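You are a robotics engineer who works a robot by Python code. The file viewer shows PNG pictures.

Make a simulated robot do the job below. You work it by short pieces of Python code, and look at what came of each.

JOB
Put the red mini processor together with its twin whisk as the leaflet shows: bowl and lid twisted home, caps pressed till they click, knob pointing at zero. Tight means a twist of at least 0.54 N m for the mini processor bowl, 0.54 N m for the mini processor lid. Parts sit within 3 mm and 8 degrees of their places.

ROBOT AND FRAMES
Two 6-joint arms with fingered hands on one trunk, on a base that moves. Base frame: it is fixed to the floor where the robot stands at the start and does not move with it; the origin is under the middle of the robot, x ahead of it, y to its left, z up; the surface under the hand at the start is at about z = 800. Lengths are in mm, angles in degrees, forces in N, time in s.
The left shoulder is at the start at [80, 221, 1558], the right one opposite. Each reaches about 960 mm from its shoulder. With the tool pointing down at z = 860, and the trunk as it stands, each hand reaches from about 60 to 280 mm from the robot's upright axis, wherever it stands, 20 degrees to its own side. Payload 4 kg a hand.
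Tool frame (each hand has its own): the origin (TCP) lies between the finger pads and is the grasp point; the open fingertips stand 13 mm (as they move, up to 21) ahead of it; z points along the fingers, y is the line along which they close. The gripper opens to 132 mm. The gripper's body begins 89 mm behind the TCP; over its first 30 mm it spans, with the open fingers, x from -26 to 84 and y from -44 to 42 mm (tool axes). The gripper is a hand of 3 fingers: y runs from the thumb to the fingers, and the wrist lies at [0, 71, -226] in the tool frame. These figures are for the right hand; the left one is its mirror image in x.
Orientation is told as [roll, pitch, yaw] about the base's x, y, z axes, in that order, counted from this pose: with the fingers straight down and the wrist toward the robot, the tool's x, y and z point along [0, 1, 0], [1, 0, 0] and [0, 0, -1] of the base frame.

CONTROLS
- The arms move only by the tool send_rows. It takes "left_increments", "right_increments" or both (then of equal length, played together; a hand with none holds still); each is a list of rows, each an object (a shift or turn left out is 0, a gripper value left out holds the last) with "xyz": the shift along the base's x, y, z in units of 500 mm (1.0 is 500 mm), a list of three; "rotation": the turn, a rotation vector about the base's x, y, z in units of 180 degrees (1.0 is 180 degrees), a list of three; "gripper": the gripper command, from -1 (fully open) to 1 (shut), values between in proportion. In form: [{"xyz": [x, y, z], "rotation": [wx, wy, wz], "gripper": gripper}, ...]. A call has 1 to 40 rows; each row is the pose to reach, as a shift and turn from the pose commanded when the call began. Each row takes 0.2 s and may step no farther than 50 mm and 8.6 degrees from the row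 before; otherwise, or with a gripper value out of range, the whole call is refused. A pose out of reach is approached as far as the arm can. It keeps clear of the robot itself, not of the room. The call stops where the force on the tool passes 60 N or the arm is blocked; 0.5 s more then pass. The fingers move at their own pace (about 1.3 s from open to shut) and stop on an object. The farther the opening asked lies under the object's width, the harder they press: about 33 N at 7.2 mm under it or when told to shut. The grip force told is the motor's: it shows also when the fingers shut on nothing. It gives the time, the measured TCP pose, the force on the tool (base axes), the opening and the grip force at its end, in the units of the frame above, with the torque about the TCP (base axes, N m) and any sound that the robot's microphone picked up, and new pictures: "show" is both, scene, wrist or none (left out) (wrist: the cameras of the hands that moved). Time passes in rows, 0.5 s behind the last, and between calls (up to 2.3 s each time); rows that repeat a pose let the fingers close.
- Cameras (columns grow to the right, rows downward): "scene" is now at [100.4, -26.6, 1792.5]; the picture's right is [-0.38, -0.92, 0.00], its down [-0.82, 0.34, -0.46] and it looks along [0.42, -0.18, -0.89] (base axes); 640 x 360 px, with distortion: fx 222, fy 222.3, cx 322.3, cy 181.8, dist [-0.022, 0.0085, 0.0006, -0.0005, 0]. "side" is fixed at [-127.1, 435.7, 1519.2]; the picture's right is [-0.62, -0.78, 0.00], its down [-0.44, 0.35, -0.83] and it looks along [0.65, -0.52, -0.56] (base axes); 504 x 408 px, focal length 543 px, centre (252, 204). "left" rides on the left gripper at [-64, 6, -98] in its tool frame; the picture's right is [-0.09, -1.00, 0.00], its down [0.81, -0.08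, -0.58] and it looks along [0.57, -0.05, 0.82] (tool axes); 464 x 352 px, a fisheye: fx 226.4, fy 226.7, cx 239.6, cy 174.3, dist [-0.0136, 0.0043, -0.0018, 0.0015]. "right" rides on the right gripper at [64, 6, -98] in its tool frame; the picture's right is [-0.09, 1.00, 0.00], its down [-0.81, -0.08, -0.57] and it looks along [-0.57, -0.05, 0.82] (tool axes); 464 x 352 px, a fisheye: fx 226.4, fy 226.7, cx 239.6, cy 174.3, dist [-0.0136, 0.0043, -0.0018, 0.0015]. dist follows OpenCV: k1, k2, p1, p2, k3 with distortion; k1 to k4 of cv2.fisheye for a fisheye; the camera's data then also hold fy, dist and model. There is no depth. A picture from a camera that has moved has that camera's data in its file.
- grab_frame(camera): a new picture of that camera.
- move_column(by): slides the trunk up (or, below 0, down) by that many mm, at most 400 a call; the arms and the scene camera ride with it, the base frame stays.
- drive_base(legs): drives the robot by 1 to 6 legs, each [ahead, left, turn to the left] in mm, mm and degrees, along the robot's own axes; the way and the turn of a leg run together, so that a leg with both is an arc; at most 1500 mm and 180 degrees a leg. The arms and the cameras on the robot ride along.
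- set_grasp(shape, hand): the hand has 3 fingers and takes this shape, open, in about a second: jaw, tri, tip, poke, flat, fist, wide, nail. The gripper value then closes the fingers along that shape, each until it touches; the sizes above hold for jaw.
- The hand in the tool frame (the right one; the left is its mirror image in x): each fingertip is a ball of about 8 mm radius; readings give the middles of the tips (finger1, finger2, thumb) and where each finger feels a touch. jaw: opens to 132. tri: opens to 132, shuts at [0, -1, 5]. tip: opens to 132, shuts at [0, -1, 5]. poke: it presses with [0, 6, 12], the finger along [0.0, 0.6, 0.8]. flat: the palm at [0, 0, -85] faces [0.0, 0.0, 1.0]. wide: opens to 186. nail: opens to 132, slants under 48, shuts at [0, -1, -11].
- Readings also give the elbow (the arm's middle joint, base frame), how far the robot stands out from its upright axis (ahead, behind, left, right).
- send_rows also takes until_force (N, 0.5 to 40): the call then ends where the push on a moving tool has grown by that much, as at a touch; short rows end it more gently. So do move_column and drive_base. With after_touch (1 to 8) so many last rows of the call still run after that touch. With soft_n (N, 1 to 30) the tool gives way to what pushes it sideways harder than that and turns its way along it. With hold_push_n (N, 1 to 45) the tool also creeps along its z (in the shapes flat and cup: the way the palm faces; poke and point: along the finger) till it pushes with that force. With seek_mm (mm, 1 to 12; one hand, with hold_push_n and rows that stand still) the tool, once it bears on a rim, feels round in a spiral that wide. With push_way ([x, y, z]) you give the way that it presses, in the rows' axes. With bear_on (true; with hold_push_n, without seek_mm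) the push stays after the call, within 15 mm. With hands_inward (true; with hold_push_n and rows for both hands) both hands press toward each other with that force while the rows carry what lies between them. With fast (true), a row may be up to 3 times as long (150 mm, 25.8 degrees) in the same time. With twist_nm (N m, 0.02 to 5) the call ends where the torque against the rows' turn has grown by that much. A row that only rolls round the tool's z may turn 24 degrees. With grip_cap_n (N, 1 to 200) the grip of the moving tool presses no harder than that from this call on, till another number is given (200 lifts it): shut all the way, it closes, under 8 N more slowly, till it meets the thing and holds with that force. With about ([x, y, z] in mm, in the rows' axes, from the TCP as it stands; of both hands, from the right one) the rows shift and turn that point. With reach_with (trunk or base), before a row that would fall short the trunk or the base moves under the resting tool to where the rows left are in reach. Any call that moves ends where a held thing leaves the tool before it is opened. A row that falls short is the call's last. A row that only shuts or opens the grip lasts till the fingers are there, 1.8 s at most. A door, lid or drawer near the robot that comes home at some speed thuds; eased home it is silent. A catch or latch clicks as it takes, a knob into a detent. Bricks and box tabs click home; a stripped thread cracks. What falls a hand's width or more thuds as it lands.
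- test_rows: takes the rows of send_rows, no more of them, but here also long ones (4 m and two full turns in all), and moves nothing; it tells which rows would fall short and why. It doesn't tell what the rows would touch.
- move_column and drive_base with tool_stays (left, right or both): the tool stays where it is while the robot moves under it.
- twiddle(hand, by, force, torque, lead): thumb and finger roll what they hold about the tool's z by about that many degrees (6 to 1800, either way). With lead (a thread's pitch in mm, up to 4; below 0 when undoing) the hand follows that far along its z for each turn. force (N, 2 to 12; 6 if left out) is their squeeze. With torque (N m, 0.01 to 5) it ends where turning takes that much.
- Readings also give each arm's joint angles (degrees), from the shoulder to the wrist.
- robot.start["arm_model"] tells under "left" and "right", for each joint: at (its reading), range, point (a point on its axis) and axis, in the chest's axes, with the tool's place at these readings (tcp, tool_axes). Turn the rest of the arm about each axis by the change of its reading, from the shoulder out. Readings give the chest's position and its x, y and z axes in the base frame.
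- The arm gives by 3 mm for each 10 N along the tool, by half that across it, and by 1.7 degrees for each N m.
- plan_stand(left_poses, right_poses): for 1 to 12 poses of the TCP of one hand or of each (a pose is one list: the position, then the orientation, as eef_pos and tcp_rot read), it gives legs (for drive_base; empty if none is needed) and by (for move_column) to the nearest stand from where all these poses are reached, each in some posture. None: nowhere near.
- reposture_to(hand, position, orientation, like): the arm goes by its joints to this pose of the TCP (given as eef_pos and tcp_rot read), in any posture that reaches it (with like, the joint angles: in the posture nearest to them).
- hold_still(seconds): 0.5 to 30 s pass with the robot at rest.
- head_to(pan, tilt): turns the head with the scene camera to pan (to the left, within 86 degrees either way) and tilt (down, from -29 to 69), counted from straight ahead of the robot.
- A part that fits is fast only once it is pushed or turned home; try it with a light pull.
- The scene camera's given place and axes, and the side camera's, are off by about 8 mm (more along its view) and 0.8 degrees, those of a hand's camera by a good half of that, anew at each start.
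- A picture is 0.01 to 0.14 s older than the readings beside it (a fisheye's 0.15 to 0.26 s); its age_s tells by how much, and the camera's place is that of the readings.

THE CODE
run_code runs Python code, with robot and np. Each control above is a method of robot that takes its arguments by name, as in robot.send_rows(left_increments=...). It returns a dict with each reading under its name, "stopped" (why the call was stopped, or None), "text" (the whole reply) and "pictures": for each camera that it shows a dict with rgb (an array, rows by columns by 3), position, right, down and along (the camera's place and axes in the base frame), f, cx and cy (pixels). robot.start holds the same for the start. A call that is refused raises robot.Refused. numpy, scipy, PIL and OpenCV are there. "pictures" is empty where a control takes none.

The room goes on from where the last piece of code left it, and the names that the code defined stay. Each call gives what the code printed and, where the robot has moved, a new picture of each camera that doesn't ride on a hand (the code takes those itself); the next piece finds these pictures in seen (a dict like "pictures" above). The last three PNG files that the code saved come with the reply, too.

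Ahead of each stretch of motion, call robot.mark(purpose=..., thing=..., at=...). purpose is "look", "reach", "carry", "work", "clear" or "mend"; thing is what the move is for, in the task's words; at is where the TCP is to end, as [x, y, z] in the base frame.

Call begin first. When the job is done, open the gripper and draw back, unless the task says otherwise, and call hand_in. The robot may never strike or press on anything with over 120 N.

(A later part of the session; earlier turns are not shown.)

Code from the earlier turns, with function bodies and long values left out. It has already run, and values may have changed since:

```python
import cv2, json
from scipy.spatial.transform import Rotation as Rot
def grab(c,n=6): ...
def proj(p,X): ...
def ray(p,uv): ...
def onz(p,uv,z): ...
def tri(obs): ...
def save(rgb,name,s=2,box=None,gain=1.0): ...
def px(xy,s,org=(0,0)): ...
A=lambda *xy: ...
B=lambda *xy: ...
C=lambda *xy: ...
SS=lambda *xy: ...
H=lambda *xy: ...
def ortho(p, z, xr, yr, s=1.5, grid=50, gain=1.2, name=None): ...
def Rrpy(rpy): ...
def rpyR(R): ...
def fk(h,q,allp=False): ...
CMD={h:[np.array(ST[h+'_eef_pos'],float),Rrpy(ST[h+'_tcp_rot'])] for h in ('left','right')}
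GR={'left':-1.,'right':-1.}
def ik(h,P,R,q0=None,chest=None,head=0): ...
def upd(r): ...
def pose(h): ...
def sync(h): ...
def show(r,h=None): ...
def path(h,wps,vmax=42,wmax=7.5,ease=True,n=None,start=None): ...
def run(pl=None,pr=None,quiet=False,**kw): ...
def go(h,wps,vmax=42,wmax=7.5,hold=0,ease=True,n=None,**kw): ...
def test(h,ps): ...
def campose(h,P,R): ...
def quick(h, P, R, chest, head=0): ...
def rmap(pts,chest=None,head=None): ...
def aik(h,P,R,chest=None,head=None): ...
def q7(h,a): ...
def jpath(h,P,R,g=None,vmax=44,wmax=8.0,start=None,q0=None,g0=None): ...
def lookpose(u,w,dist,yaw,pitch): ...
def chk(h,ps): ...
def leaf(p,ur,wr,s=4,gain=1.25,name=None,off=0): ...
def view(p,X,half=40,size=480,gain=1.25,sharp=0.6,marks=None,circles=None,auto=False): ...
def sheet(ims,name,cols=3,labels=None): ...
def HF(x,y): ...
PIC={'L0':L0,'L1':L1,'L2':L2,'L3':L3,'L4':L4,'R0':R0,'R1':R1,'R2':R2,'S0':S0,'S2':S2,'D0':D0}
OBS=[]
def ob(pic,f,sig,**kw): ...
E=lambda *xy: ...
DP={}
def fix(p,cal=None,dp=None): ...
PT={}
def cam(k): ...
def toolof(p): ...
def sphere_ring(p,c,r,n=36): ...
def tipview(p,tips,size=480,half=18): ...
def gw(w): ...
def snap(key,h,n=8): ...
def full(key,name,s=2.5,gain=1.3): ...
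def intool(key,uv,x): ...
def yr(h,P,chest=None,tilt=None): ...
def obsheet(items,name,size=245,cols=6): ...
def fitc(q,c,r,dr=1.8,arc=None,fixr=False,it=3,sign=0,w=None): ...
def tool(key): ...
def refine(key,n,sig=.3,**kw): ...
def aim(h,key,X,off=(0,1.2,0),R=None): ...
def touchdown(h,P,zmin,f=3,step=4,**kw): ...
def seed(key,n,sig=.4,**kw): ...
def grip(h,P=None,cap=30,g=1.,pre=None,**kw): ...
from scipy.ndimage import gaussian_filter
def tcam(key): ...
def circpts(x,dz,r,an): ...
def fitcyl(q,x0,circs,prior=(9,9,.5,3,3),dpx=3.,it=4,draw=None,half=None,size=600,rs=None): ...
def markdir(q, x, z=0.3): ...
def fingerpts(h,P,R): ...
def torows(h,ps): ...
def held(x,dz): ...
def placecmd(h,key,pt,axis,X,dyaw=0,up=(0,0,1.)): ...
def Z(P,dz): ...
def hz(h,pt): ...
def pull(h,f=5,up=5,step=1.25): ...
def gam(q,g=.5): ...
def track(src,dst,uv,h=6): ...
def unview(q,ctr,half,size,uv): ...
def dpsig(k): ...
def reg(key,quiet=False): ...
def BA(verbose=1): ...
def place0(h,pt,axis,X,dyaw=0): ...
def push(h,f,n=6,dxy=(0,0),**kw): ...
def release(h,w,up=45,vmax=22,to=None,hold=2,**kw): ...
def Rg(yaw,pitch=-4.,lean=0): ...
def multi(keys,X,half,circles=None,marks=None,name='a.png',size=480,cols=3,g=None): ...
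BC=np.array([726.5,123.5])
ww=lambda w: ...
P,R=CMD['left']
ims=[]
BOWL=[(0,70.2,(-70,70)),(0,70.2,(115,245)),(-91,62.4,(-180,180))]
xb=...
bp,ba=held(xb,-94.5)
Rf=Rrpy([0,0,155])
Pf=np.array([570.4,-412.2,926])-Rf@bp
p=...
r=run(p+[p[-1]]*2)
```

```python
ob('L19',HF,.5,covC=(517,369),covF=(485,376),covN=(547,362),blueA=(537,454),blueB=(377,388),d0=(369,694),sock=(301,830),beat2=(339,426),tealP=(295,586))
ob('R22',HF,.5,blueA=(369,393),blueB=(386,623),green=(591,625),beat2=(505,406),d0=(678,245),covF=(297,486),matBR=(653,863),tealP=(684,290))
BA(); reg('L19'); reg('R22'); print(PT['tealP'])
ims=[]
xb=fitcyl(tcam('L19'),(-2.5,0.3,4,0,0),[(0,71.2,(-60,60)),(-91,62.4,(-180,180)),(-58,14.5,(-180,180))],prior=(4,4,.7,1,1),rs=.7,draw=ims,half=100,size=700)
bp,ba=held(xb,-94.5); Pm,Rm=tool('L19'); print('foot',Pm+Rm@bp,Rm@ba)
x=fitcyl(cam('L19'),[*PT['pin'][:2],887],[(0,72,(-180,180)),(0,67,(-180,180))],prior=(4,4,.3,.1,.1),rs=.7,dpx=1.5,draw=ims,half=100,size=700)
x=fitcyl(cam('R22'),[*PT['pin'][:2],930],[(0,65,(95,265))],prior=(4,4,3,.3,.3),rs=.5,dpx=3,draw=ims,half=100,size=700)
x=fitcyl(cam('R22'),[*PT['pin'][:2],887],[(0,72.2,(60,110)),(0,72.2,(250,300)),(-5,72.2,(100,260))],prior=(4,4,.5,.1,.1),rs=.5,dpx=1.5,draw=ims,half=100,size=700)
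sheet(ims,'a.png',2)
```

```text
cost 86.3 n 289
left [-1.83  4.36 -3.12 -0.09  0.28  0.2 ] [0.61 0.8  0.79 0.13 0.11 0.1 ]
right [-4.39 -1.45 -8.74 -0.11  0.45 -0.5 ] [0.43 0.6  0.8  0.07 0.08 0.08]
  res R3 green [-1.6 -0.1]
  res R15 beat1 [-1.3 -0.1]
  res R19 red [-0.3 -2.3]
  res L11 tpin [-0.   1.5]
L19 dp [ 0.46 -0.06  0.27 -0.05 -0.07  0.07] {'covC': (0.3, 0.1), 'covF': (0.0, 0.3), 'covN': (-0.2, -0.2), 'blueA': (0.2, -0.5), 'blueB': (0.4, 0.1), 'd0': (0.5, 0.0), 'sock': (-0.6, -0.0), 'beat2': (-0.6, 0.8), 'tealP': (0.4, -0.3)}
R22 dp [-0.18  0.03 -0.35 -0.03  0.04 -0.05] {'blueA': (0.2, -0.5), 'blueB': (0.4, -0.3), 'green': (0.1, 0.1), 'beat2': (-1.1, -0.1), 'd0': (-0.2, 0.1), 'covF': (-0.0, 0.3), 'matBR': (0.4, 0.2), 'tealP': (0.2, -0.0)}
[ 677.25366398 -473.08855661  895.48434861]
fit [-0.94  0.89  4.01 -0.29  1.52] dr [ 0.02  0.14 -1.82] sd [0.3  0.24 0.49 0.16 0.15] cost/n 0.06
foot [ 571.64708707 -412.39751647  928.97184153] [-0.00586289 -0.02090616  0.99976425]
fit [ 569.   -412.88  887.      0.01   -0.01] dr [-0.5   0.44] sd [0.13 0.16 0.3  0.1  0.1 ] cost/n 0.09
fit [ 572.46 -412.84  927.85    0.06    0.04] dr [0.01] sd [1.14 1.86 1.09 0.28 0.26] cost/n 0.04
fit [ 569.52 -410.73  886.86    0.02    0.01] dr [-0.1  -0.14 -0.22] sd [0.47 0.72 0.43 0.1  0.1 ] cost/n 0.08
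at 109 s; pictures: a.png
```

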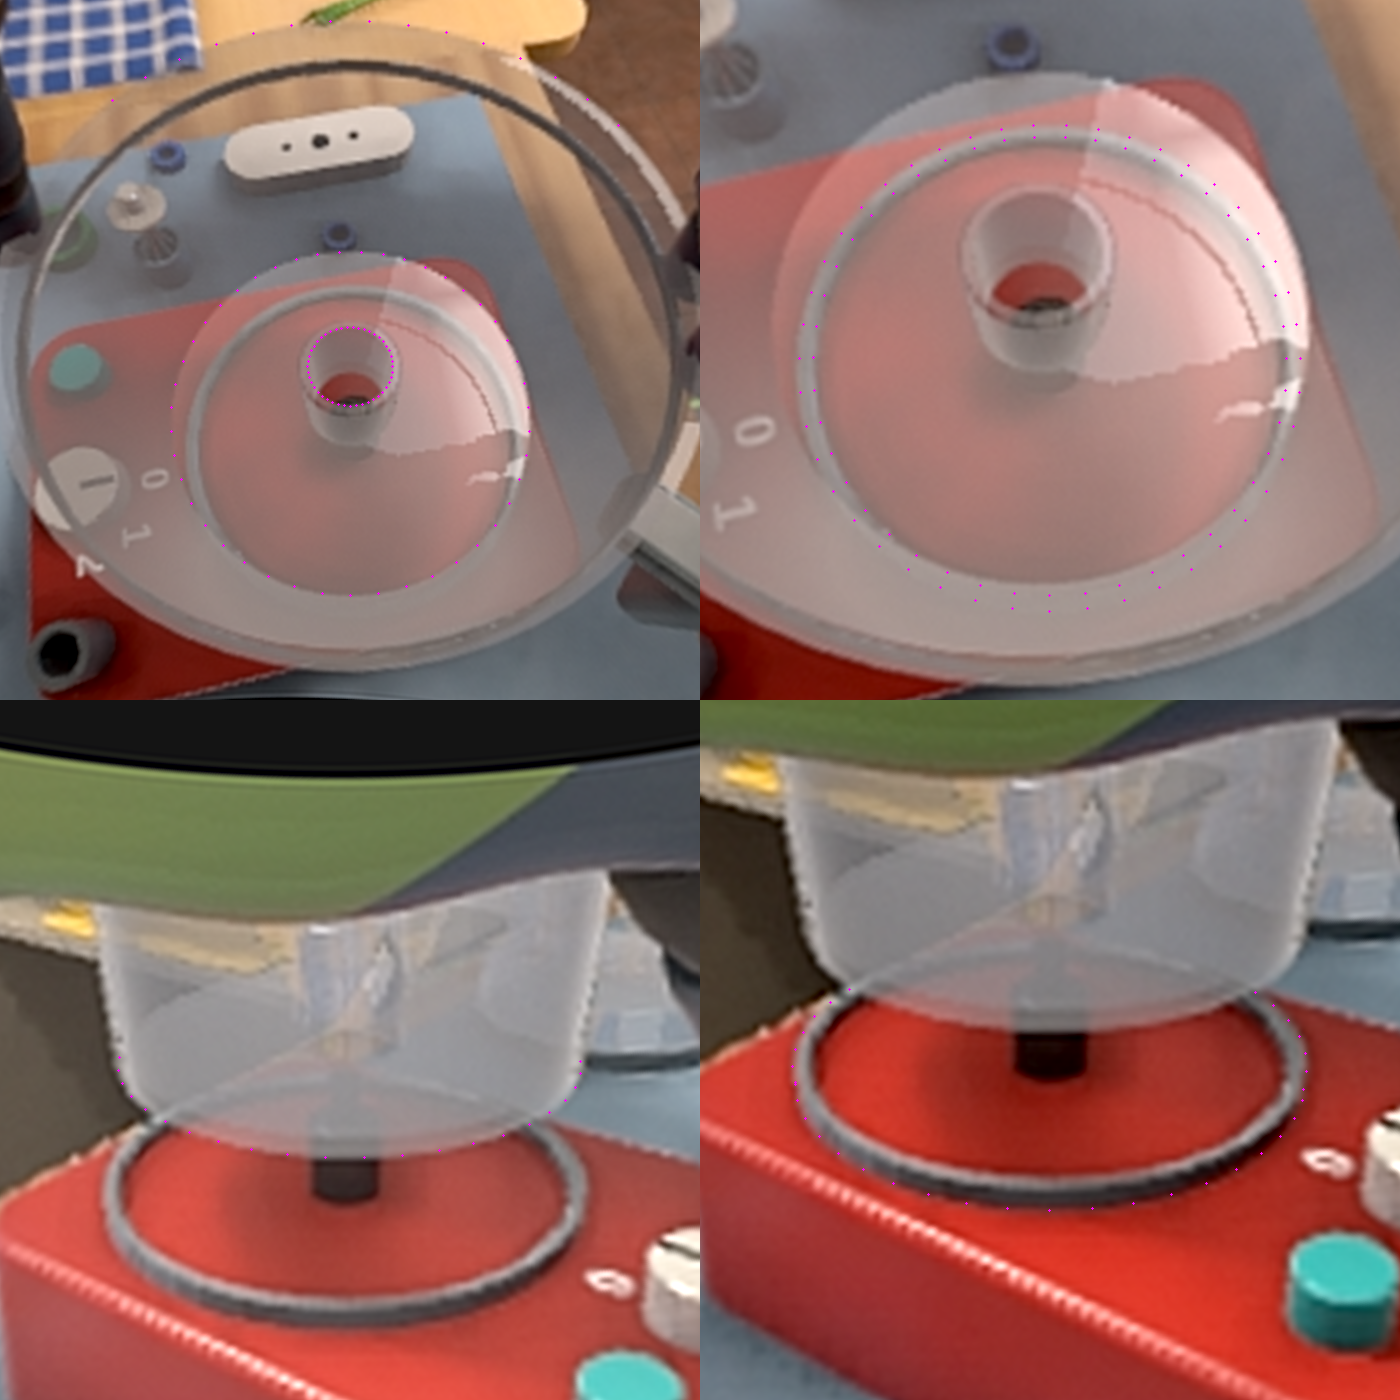

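```python
P=CMD['left'][0]+[-1.8,0.3,0]; R=Rot.from_euler('x',-.6,degrees=True).as_matrix()@CMD['left'][1]; P=P+[0,.9,0]
go('left',[(Z(P,-5),R),(Z(P,-18),R)],vmax=12,ease=False)
r=touchdown('left',Z(P,-18),P[2]-58,5,4); print('foot',hz('left',bp))
snap('L20','left'); snap('R23','right'); full('L20','a.png'); view(fix(PIC['R23'],None,DP['R22']),[570,-412,900],100,900,auto=True).save('b.png')
```

```text
t=110.1 stop=None
 left pos [569.1, -414.3, 999.0] rot [0.6, 0.3, 154.8] F [0.5, -0.1, -1.5] T [0.0, 0.0, 0.03] w 141.7 g 29.9 q [-43.2, 25.4, 0.0, 98.4, -13.7, -85.4, -161.2]
  left_touch: [[-11.8, 71.2, -4.3], [9.6, 70.0, -3.7], [-0.2, -70.7, -3.5]]
  left joints allow a turn about the tool's z of: [10.0, -70.0]
t=112.3 stop=stopped in row 9 (left hand): the force on the tool changed by as much as was asked; the commanded pose now lies on the row's line, as far along as the tool got
 left pos [568.7, -415.9, 973.7] rot [0.6, 0.0, 154.8] F [1.9, -2.9, -3.3] T [0.05, 0.09, -0.07] w 133.4 g 29.9 q [-43.3, 23.8, 0.0, 96.4, -13.9, -82.1, -160.3]
  left_touch: [[-11.1, 71.0, -4.6], [9.8, 69.6, -4.7], [-0.2, -70.7, -4.5]]
  left joints allow a turn about the tool's z of: [10.0, -70.0]
  stopped in row 9 (left hand): the force on the tool changed by as much as was asked; the commanded pose now lies on the row's line, as far along as the tool got
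foot [ 570.1 -413.8  883.2]
L20 tcp [ 568.9 -415.4  973.5] read-cam [-0.4 -1.   0.3] tcp-cmd [ 0.2  0.5 -0.2]
R23 tcp [ 690.  -614.1  951.1] read-cam [-1.6  2.2 -0.2] tcp-cmd [ 0.7 -2.  -0.5]
at 112 s; pictures: scene, side, a.png, b.png
```

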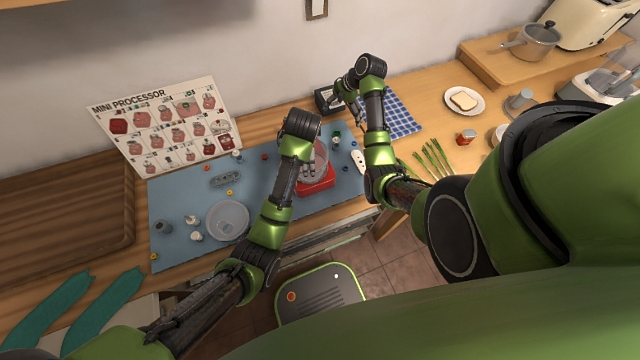

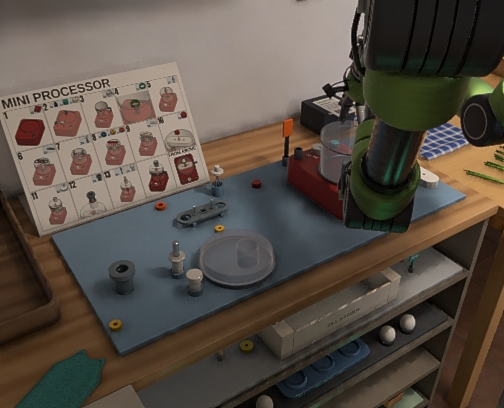

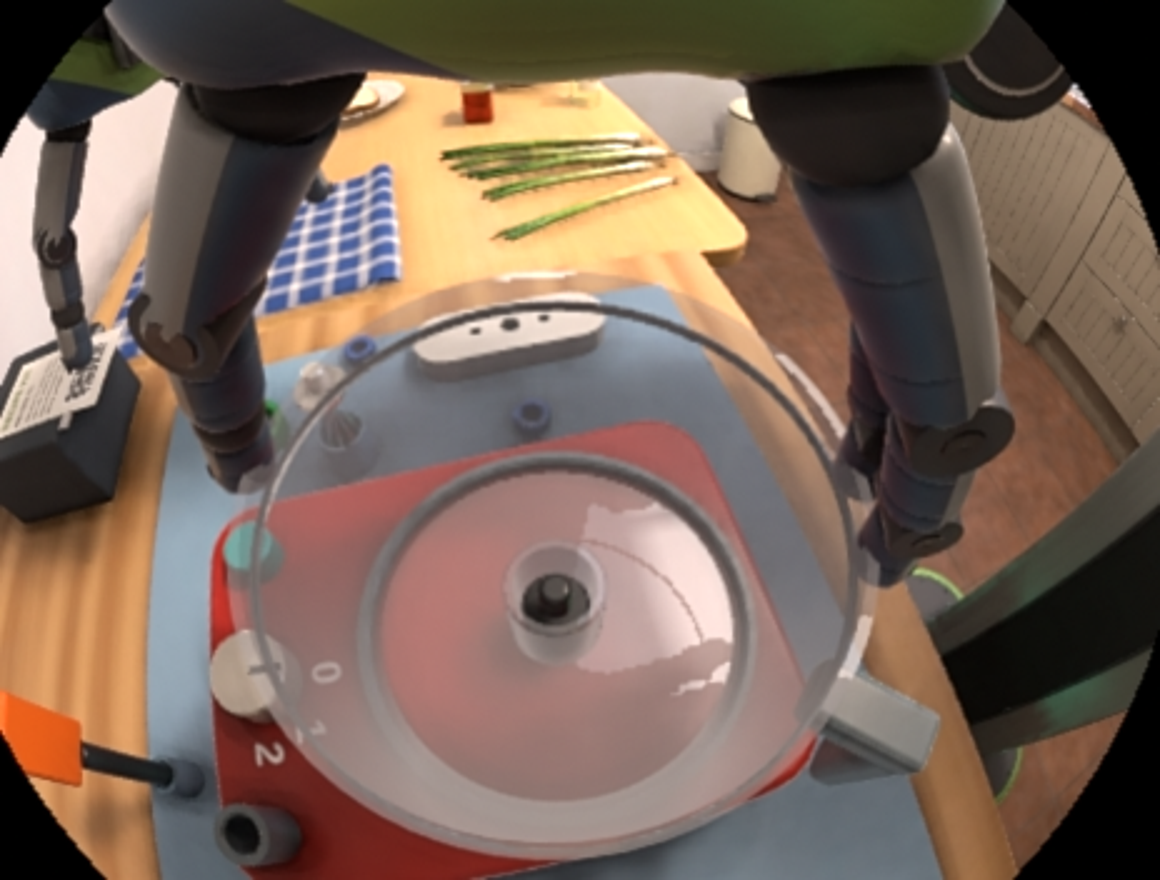

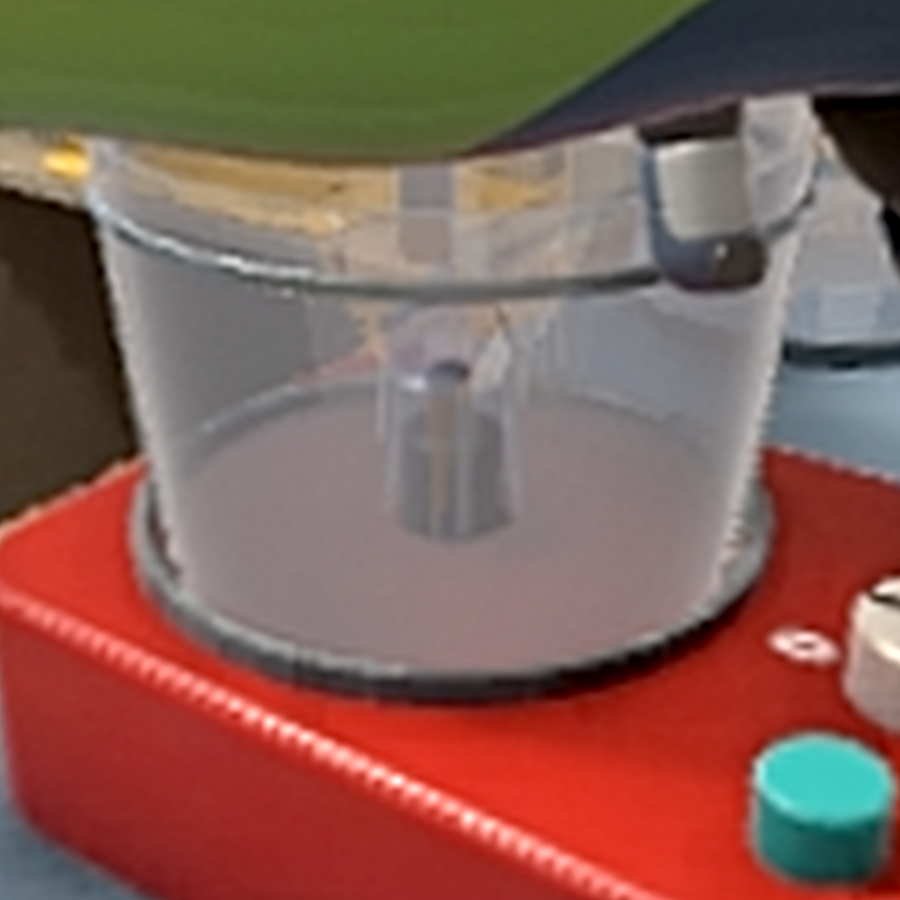

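```python
def twist(h,deg,ctr,step=4,dxy=(0,0),**kw):
    P,R=CMD[h]; P=P+[dxy[0],dxy[1],0]; c=np.array([ctr[0],ctr[1],P[2]]); n=int(np.ceil(abs(deg)/step)); ps=[]
    for a in np.linspace(0,deg,n+1)[1:]:
        D=Rot.from_euler('z',a,degrees=True).as_matrix(); ps.append([c+D@(P-c),D@R,GR[h]])
    chk(h,ps)
    return run(ps if h=='left' else None,ps if h=='right' else None,**kw)
robot.mark(purpose='work',thing='twist the bowl home',at=list(CMD['left'][0]))
P,R=CMD['left']; c=P+R@np.array([-.9,-.9,0])
r=twist('left',-10,c,2.5,dxy=(.3,-.4),hold_push_n=8,push_way=[0,0,-1],twist_nm=.7)
```

```text
left reach margin 185 bend max 82 roll 163..170
t=113.5 stop=None
 left pos [568.5, -415.8, 973.2] rot [0.5, 0.2, 145.0] F [-1.2, -2.1, 6.9] T [0.08, 0.06, 0.09] w 133.4 g 30.0 q [-41.9, 23.4, 0.0, 96.7, -6.8, -80.4, -169.9]
  left_touch: [[-10.7, 70.5, -4.2], [9.6, 71.6, -4.7], [-1.1, -70.3, -3.7]]
  left joints allow a turn about the tool's z of: [0.0, -80.0]
at 114 s; pictures: scene, side
```

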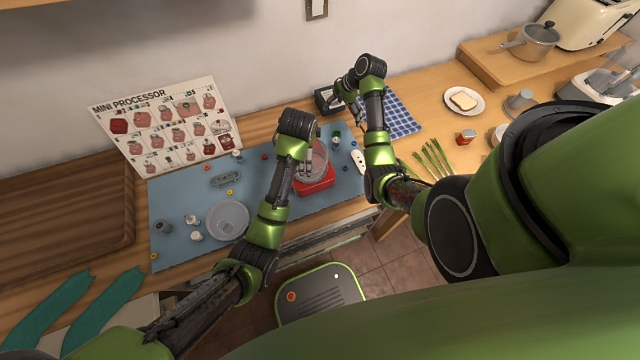

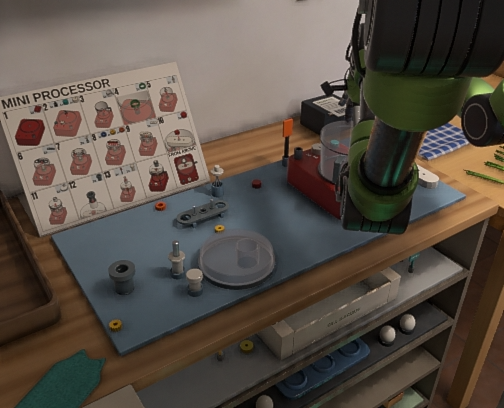

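```python
P,R=CMD['left']; P=Z(P,2.3); c=np.array([569.6,-414.6])
def turnrows(h,P,R,c,deg,g,step=8):
    c=np.array([c[0],c[1],P[2]]); n=int(np.ceil(abs(deg)/step)); out=[]
    for a in np.linspace(0,deg,n+1)[1:]:
        D=Rot.from_euler('z',a,degrees=True).as_matrix(); out.append([c+D@(P-c),D@R,g])
    return out
ps=[[P,R,ww(162)],[P,R,ww(162)]]+turnrows('left',P,R,P[:2],70,ww(162))
ps=[[p[0],p[1],p[2]] for p in ps]; Pn=np.array([569.8,-413.2,P[2]]); 
for i,p in enumerate(ps[2:]): a=(i+1)/(len(ps)-2); p[0]=P*(1-a)+Pn*a
ps[-1][1]=Rrpy([0,0,215]); ps+=[ps[-1]]*2; assert chk('left',ps)
r=run(ps); snap('L21','left'); full('L21','a.png')
ims=[]; xb=fitcyl(tcam('L21'),(0,0,4,0,0),[(0,71.2,(-60,60)),(-91,62.4,(-180,180)),(-58,12.7,(-180,180))],prior=(4,4,1,.7,.7),rs=.5,draw='b.png',half=100,size=700)
```

```text
left reach margin 130 bend max 107 roll 109..170
t=116.7 stop=None
 left pos [570.7, -411.5, 971.5] rot [0.3, -0.1, -145.2] F [-0.4, -0.2, -0.3] T [0.02, 0.02, 0.01] w 161.5 g 0.0 q [-47.6, 32.0, 0.0, 82.5, -41.9, -106.2, -108.4]
  left_mean force: [-0.34, 0.13, -0.16]
  right_mean force: [0.02, 0.19, 0.08]
  left joints allow a turn about the tool's z of: [70.0, -10.0]
L21 tcp [ 570.8 -411.   971.2] read-cam [-0.2 -1.1  0.7] tcp-cmd [ 1.   2.2 -4.3]
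fit [ 2.86 -0.31  5.86 -0.3   1.43] dr [ 0.25  0.17 -0.11] sd [0.31 0.28 0.44 0.17 0.15] cost/n 0.07
at 117 s; pictures: scene, side, a.png, b.png
```

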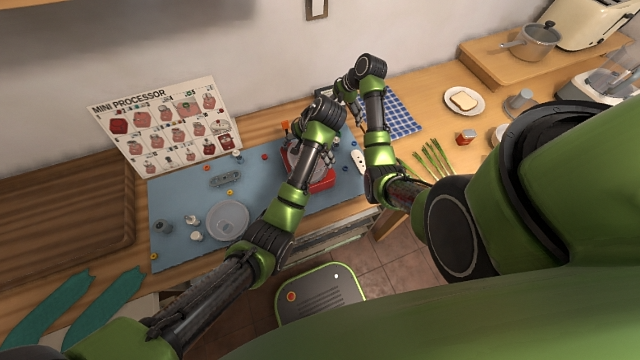

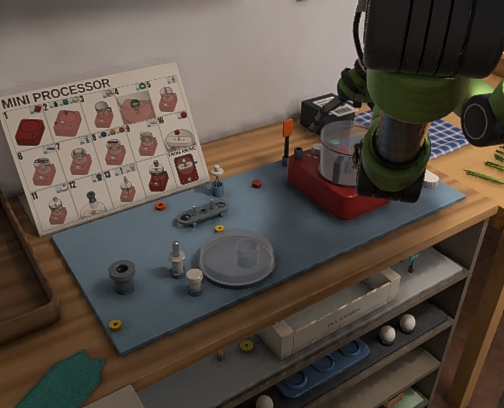

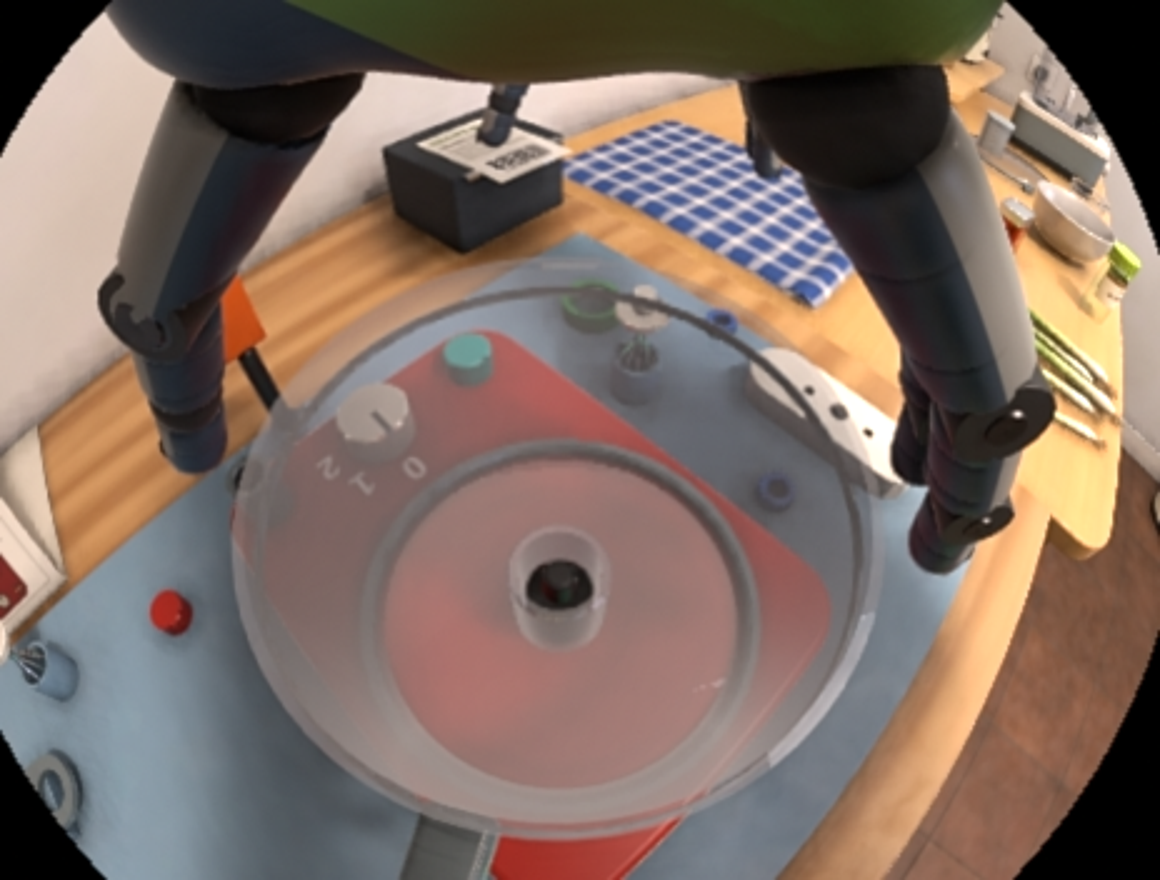

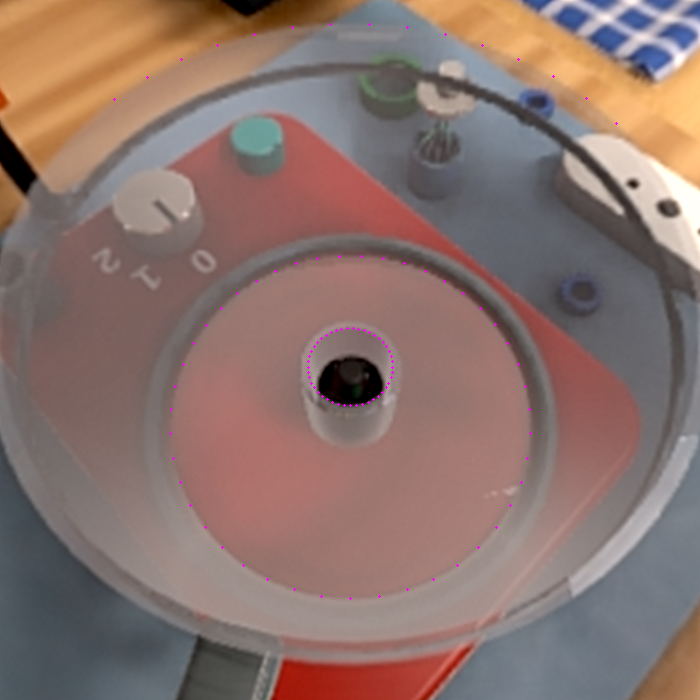

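```python
sync('left')
r=grip('left',CMD['left'][0]+[0.2,-.8,.5],30)
c=CMD['left'][0].copy()
r=twist('left',-50,c,2,hold_push_n=18,push_way=[0,0,-1],twist_nm=.55)
snap('L22','left'); full('L22','a.png')
```

```text
t=118.4 stop=None
 left pos [570.8, -412.2, 971.9] rot [0.3, 0.1, -145.0] F [1.7, 0.1, 3.5] T [0.01, -0.04, 0.06] w 144.6 g 29.6 q [-47.6, 32.2, 0.0, 82.4, -42.1, -106.2, -108.4]
  left_mean force: [0.92, -0.12, 2.91]
  left_touch: [[-12.5, 71.2, -3.2], [9.8, 71.6, -4.1], [0.9, -70.0, -4.1]]
  right_mean force: [0.49, 0.52, -0.06]
  left joints allow a turn about the tool's z of: [70.0, -10.0]
[[-12.1, 78.4, 3.1], [12.0, 78.0, 3.0], [0.3, -77.4, 2.5]]
left reach margin 133 bend max 105 roll 110..151
t=124.9 stop=stopped in row 21 (left hand): the torque grew by the amount asked; the commanded pose is now the measured one
 left pos [572.0, -412.5, 971.9] rot [0.3, 0.3, -179.9] F [-4.5, 3.1, 3.2] T [-0.02, -0.08, 0.13] w 135.5 g 30.2 q [-45.9, 26.5, 0.0, 91.7, -29.6, -89.4, -137.1]
  left_touch: [[-12.2, 72.7, -4.9], [9.5, 73.5, -5.1], [0.1, -69.1, -4.3]]
  left joints allow a turn about the tool's z of: [30.0, -50.0]
  stopped in row 21 (left hand): the torque grew by the amount asked; the commanded pose is now the measured one
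L22 tcp [ 571.6 -412.3  972.1] read-cam [ 0.8 -0.4 -0.4] tcp-cmd [-0.4  0.2  0.2]
at 125 s; pictures: scene, side, a.png
```

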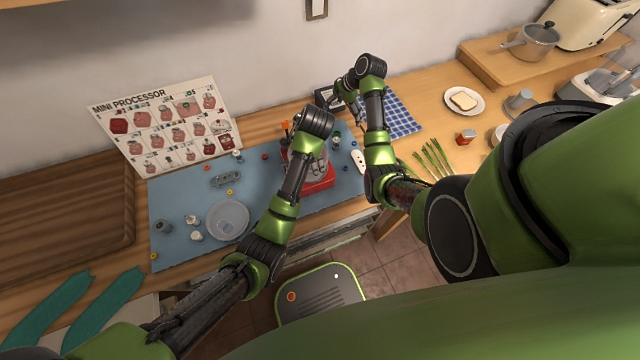

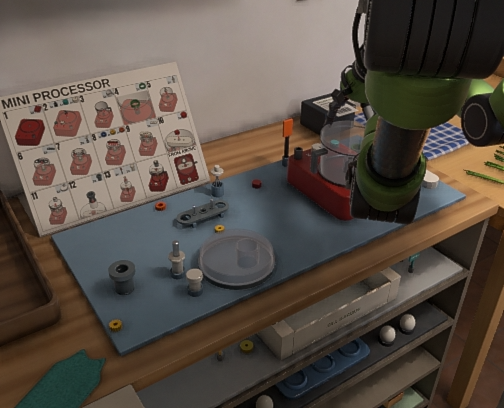

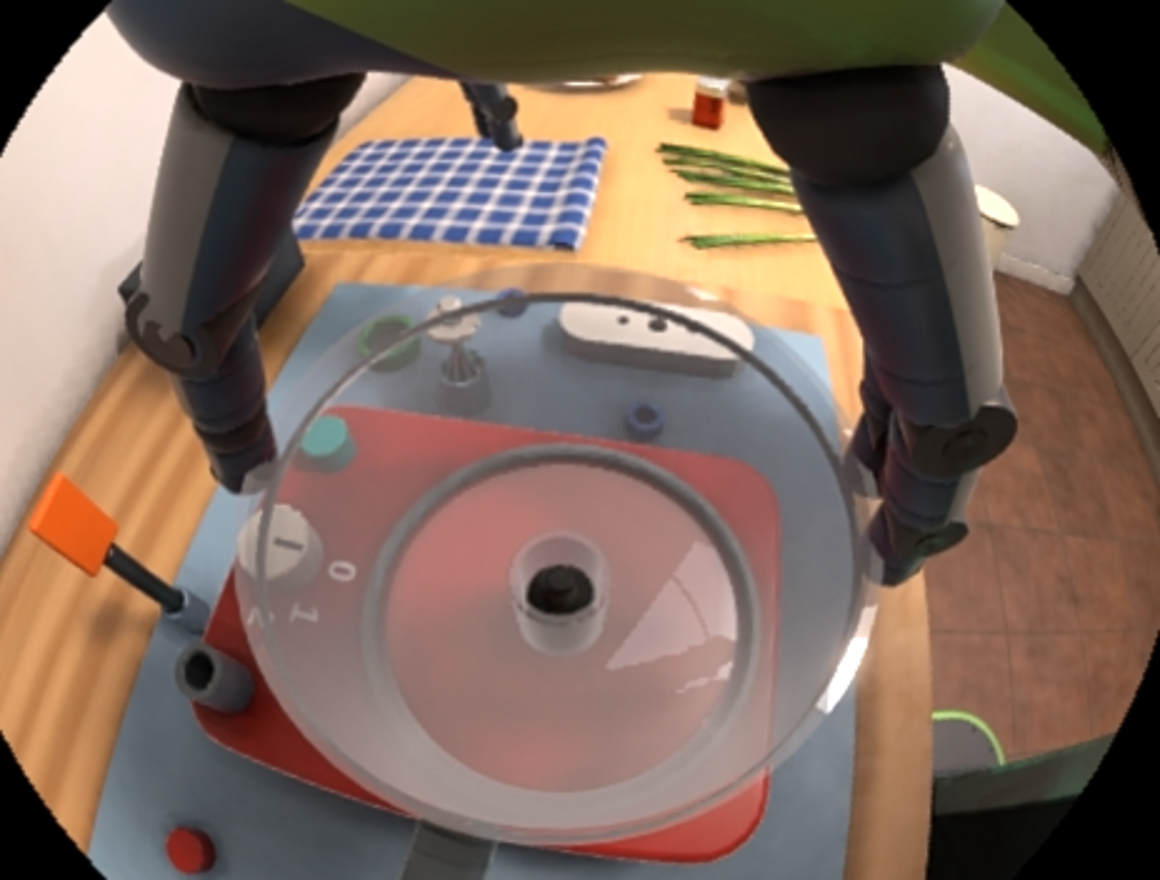

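```python
ob('L22',HF,.5,covC=(657,324),covF=(622,320),blueA=(645,414),red=(184,848),matBR=(338,283),beat2=(450,304)); reg('L22')
q=cam('L22')
for n,uv in[('d0',(342,571)),('sock',(198,668)),('tealP',(323,433))]: print(n,(onz(q,HF(*uv),PT[n][2])-PT[n]).round(1))
ortho(q,958,(530,620),(-350,-290),10,10,1.3,'a.png'); snap('S10','scene'); snap('D11','side')
save(PIC['S10']['rgb'],'b.png',9,(260,110,370,210),1.2)
```

```text
L22 dp [-0.4   0.27  0.2  -0.05  0.05  0.04] {'covC': (-0.3, -0.1), 'covF': (-0.5, 0.2), 'blueA': (0.2, -0.7), 'red': (-0.6, -0.1), 'matBR': (0.1, 0.1), 'beat2': (1.0, 0.7)}
d0 [-0.5  0.7  0. ]
sock [-0.7  0.1  0. ]
tealP [-0.4 -0.   0. ]
at 125 s; pictures: a.png, b.png
```

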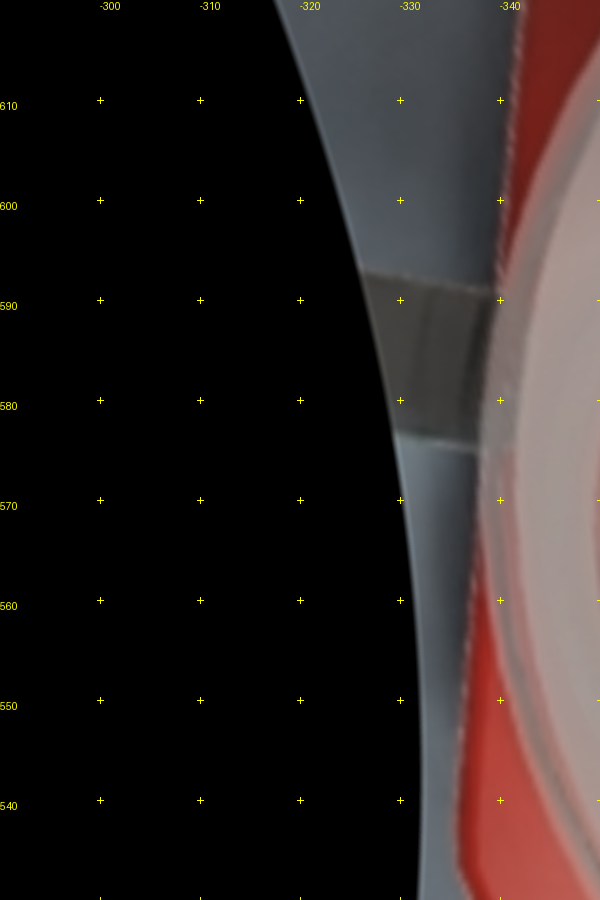

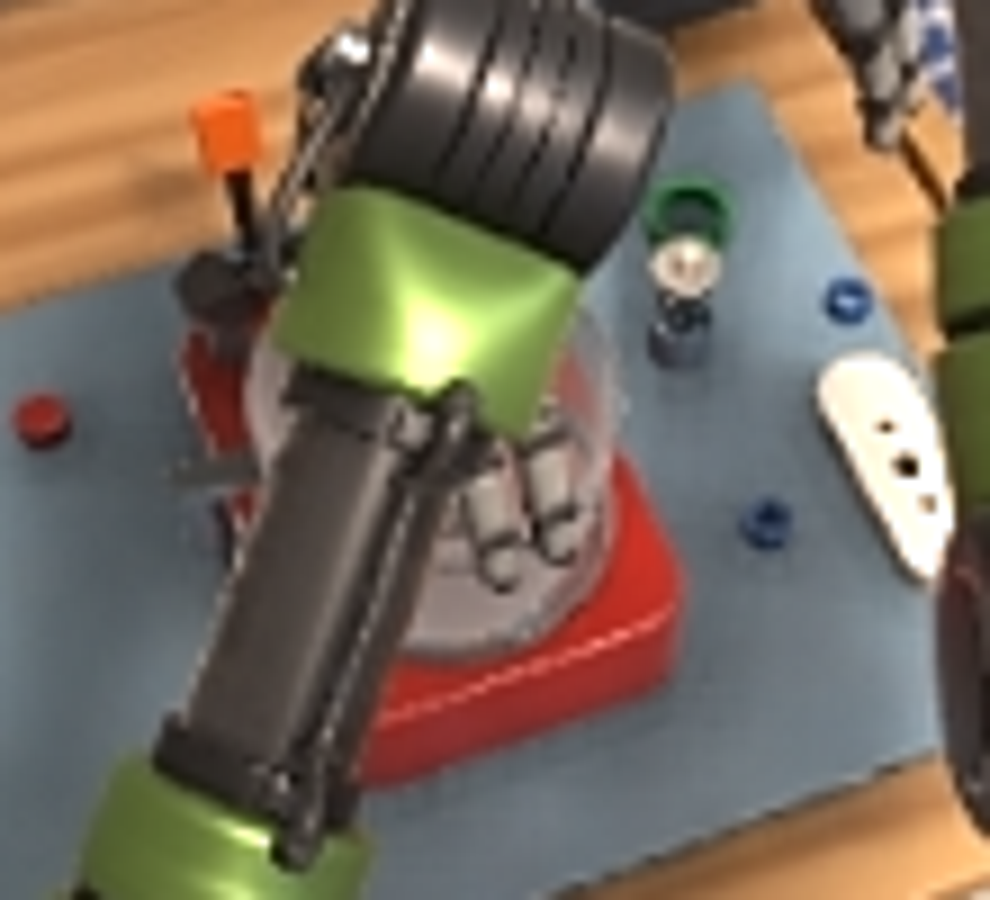

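```python
def handle_dir(key,z=958):
    q=cam(key); an=np.radians(np.arange(60,110,.1)); rr=np.linspace(77,82,6); c=[570,-412.3]
    X=np.stack([c[0]+np.cos(an)[:,None]*rr,c[1]+np.sin(an)[:,None]*rr,np.full((len(an),6),z)],-1)
    uv=proj(q,X).astype(np.float32); v=cv2.remap(q['rgb'].astype(np.float32),uv[...,0],uv[...,1],cv2.INTER_LINEAR).mean(1)
    s=v[:,2]-v[:,0]; g=gaussian_filter(s,4,order=1); return np.degrees(an[g.argmin()]).round(1),np.degrees(an[g.argmax()]).round(1)
print(handle_dir('L22'))
P,R=CMD['left']; P=P+[-.6,.4,0]
def lean_in(h,deg,f=18,n=3,hold=4,P=None):
    P0,R=CMD[h]; P=P0 if P is None else P
    ps=[[P,Rot.from_euler('z',deg*min(1,(i+1)/n),degrees=True).as_matrix()@R,GR[h]] for i in range(n+hold)]
    return run(ps if h=='left' else None,ps if h=='right' else None,hold_push_n=f,push_way=[0,0,-1])
r=lean_in('left',-1.6,P=P)
snap('L23','left'); DP['L23']=np.zeros(6)
def retrack(src,dst):
    OBS[:]=[o for o in OBS if o[0]!=dst]
    for o in [x for x in OBS if x[0]==src]:
        OBS.append((dst,o[1],track(PIC[src],PIC[dst],o[2]).astype(float),o[3]))
    reg(dst)
retrack('L22','L23'); print(handle_dir('L23'))
```

```text
(np.float64(107.5), np.float64(63.5))
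t=126.5 stop=None
 left pos [572.0, -413.9, 971.8] rot [0.5, 0.3, 179.4] F [-2.2, 4.1, 17.9] T [0.0, 0.18, 0.78] w 135.6 g 29.9 q [-45.7, 26.3, 0.0, 91.6, -29.1, -88.7, -137.5]
  left_mean force: [-2.38, 3.63, 17.88]
  left_touch: [[-12.2, 72.9, -5.1], [9.3, 72.5, -6.4], [0.1, -68.5, -4.8]]
  right_mean force: [-0.08, 0.17, 0.24]
  left joints allow a turn about the tool's z of: [30.0, -50.0]
L23 tcp [ 571.6 -413.6  971.4] read-cam [ 0.8 -0.6  0.7] tcp-cmd [-0.4  0.3 -0.4]
L23 dp [-0.08  1.06 -0.18  0.04  0.02  0.24] {'covC': (-0.3, -0.3), 'covF': (-0.5, 0.2), 'blueA': (0.3, -0.5), 'red': (-0.7, -0.2), 'matBR': (1.2, -0.3), 'beat2': (0.5, 0.8)}
(np.float64(107.6), np.float64(61.3))
at 127 s; pictures: scene, side
```

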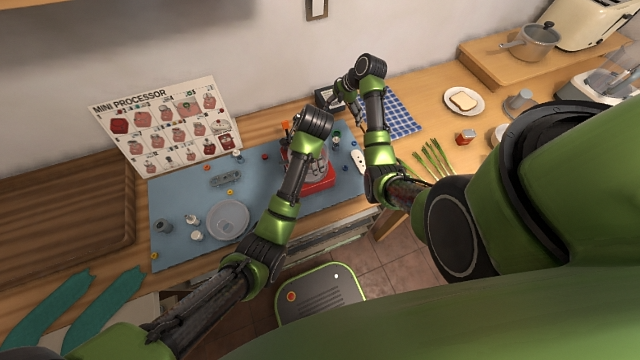

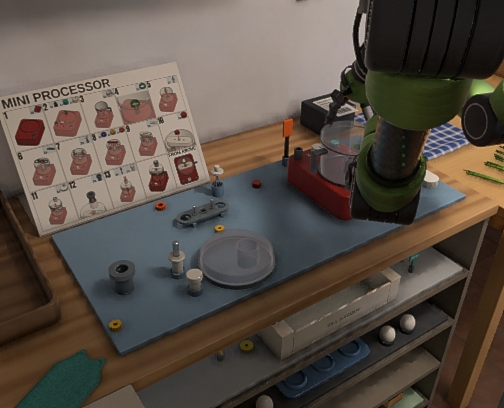

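```python
P,R=CMD['left']; R=Rot.from_euler('z',1.0,degrees=True).as_matrix()@R; P=Z(P,6.5)
robot.mark(purpose='clear',thing='bowl',at=[585,-345,1045])
ps=[[P,R,1],[P,R,ww(160)],[P,R,ww(160)]]; GR['left']=ww(160)
ps+=path('left',[(Z(P,45),None,ww(160)),((585,-345,1050),Rrpy([0,0,186]),ww(150))],start=(P,R),vmax=30); assert chk('left',ps)
run(ps)
r=upd(robot.set_grasp(shape='jaw',hand='left')); GR['left']=-1; sync('left'); print(r['left_eef_pos'])
snap('L24','left'); snap('R24','right'); full('L24','a.png'); full('R24','b.png')
```

```text
left reach margin 166 bend max 102 roll 137..144
t=129.7 stop=None
 left pos [585.9, -343.7, 1042.5] rot [-0.2, -0.2, -175.6] F [-0.6, 0.2, -0.1] T [-0.01, 0.01, 0.0] w 148.7 g 0.0 q [-39.8, 26.9, 0.0, 104.4, -29.2, -100.7, -145.1]
  left joints allow a turn about the tool's z of: [30.0, -30.0]
[586.0, -343.8, 1042.3]
L24 tcp [ 586.4 -344.2 1042.3] read-cam [-0.9  0.7 -0. ] tcp-cmd [ 0.4 -0.4  0. ]
R24 tcp [ 689.9 -614.1  951.3] read-cam [-0.9  1.6 -0.4] tcp-cmd [ 0.6 -2.  -0.3]
at 131 s; pictures: scene, side, a.png, b.png
```

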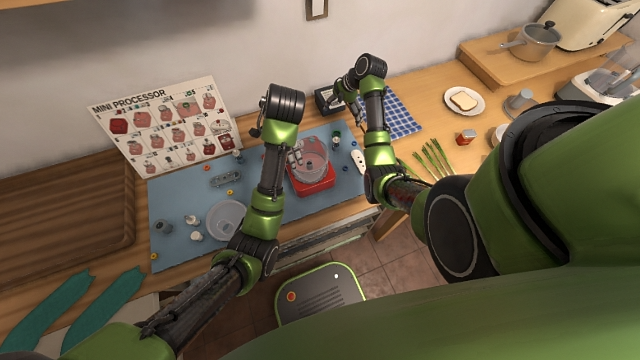

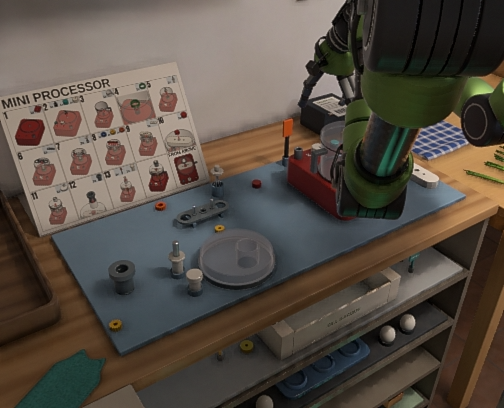

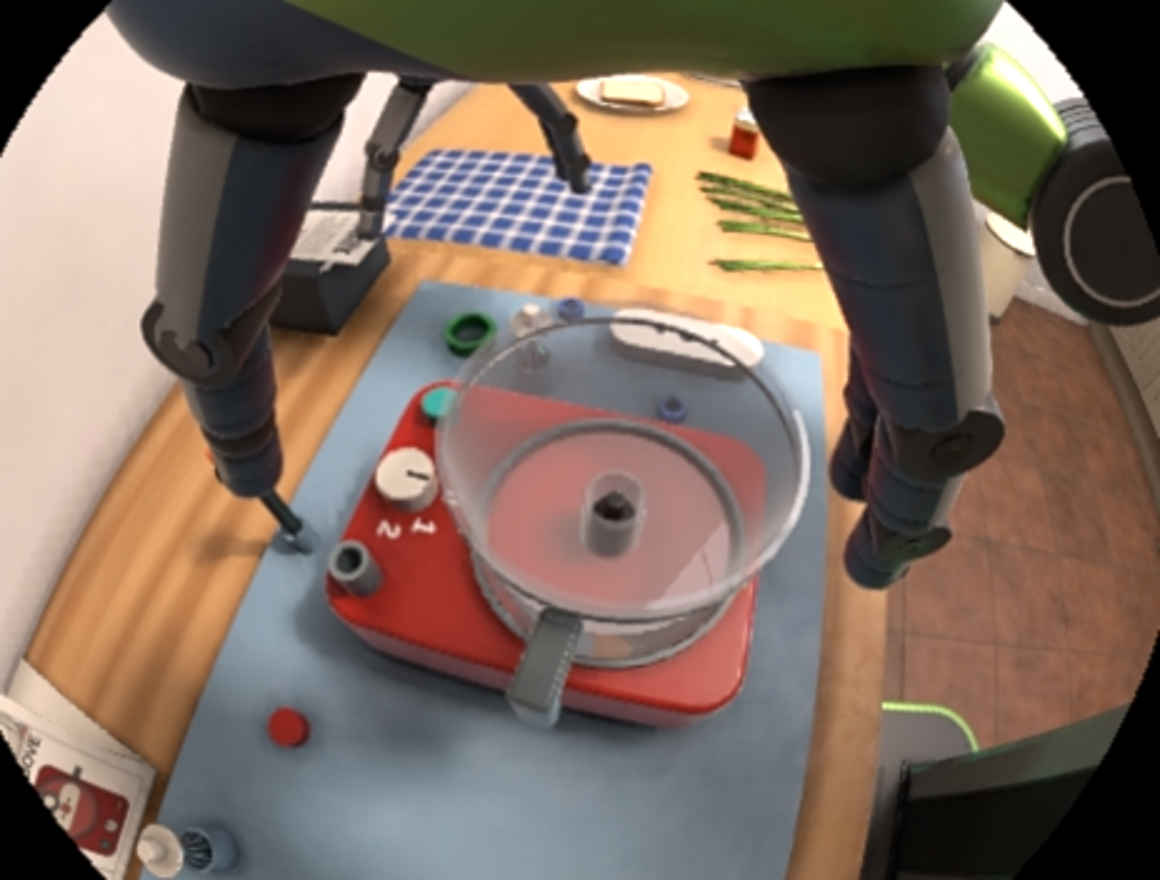

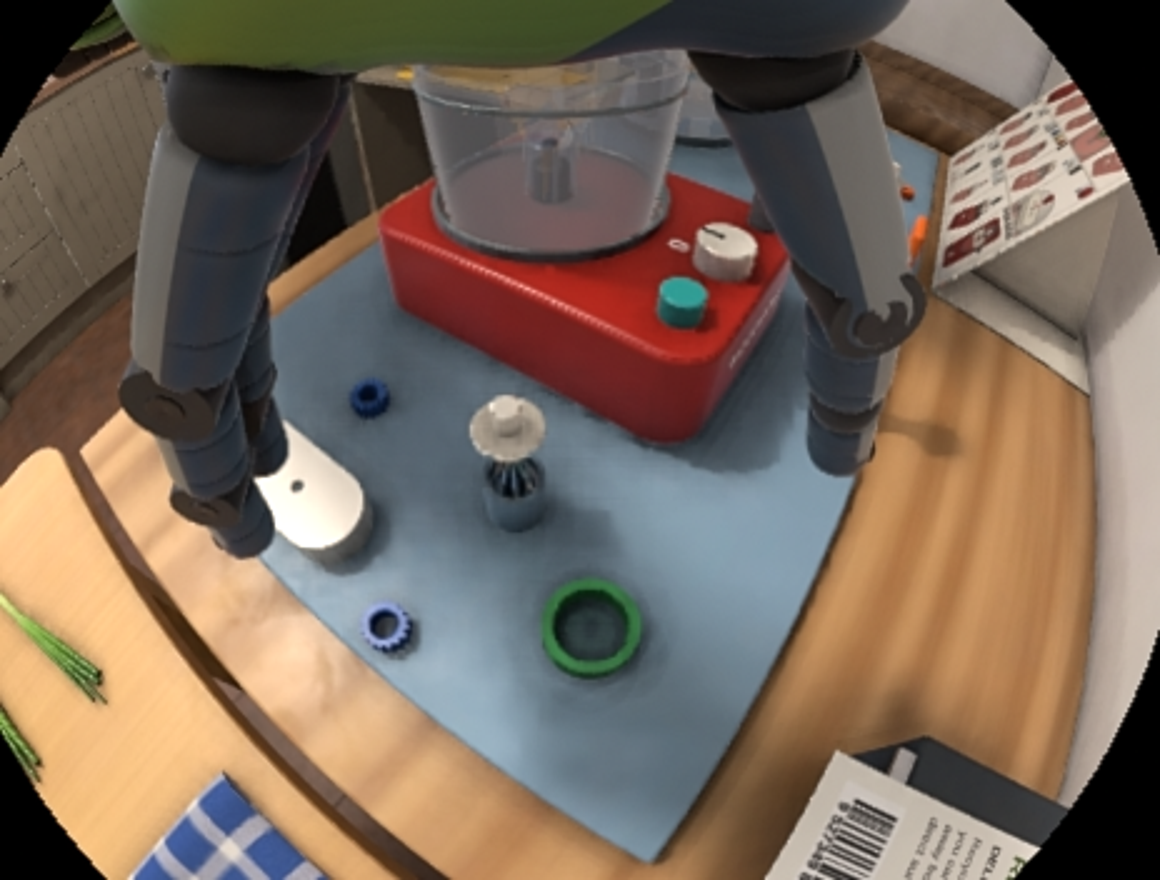

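```python
ob('L24',HF,.5,blueA=(673,404),blueB=(571,305),green=(470,329),red=(287,727),sock=(349,561),d2=(389,530),matBR=(421,282),beat1=(149,852)); reg('L24')
q=cam('L24'); ims=[]
im=ortho(q,958,(545,625),(-350,-290),10,10,1.3); im.save('a.png')
ortho(q,882,(470,730),(-500,-300),4,20,1.3,'b.png')
x=fitcyl(q,[570,-412.3,977],[(0,71.2,(-180,180)),(-91,62.4,(-80,80)),(-58,15,(-180,180))],prior=(4,4,2,.1,.1),rs=.7,draw=ims,half=100,size=700)
x=fitcyl(cam('R4'),PT['green'],[(0,20.3,(-90,90)),(0,16,(-180,180)),(-13,20.3,(100,260))],prior=(2,2,1,.1,.1),rs=.7,draw=ims,size=700)
x=fitcyl(cam('R12'),PT['green'],[(0,20.3,(-90,90)),(0,16,(-180,180)),(-13,20.3,(100,260))],prior=(2,2,1,.1,.1),rs=.7)
x=fitcyl(cam('R22'),PT['green'],[(0,20.3,(-90,90)),(0,16,(100,260))],prior=(2,2,1,.1,.1),rs=.7)
sheet(ims,'c.png')
```

```text
L24 dp [ 0.01 -0.32 -0.17  0.05 -0.03 -0.12] {'blueA': (0.1, -0.9), 'blueB': (0.4, -0.1), 'green': (0.0, -0.3), 'red': (-0.4, -0.0), 'sock': (-0.1, 0.6), 'd2': (-0.2, -0.1), 'matBR': (-0.2, 0.6), 'beat1': (0.5, 0.1)}
fit [ 571.04 -414.26  974.77   -0.03    0.01] dr [ 1.73 -0.24 -2.98] sd [0.13 0.7  1.   0.09 0.09] cost/n 0.18
fit [ 705.54 -604.75  824.02   -0.     -0.01] dr [-2.39  0.07  1.2 ] sd [1.49 0.18 0.62 0.1  0.1 ] cost/n 0.11
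fit [ 705.12 -604.53  824.65   -0.     -0.03] dr [1.2  0.28 0.75] sd [0.73 0.09 0.8  0.1  0.1 ] cost/n 0.04
fit [ 705.13 -604.52  823.78    0.      0.  ] dr [0.83 0.62] sd [0.17 0.42 0.98 0.1  0.1 ] cost/n 0.08
at 131 s; pictures: a.png, b.png, c.png
```

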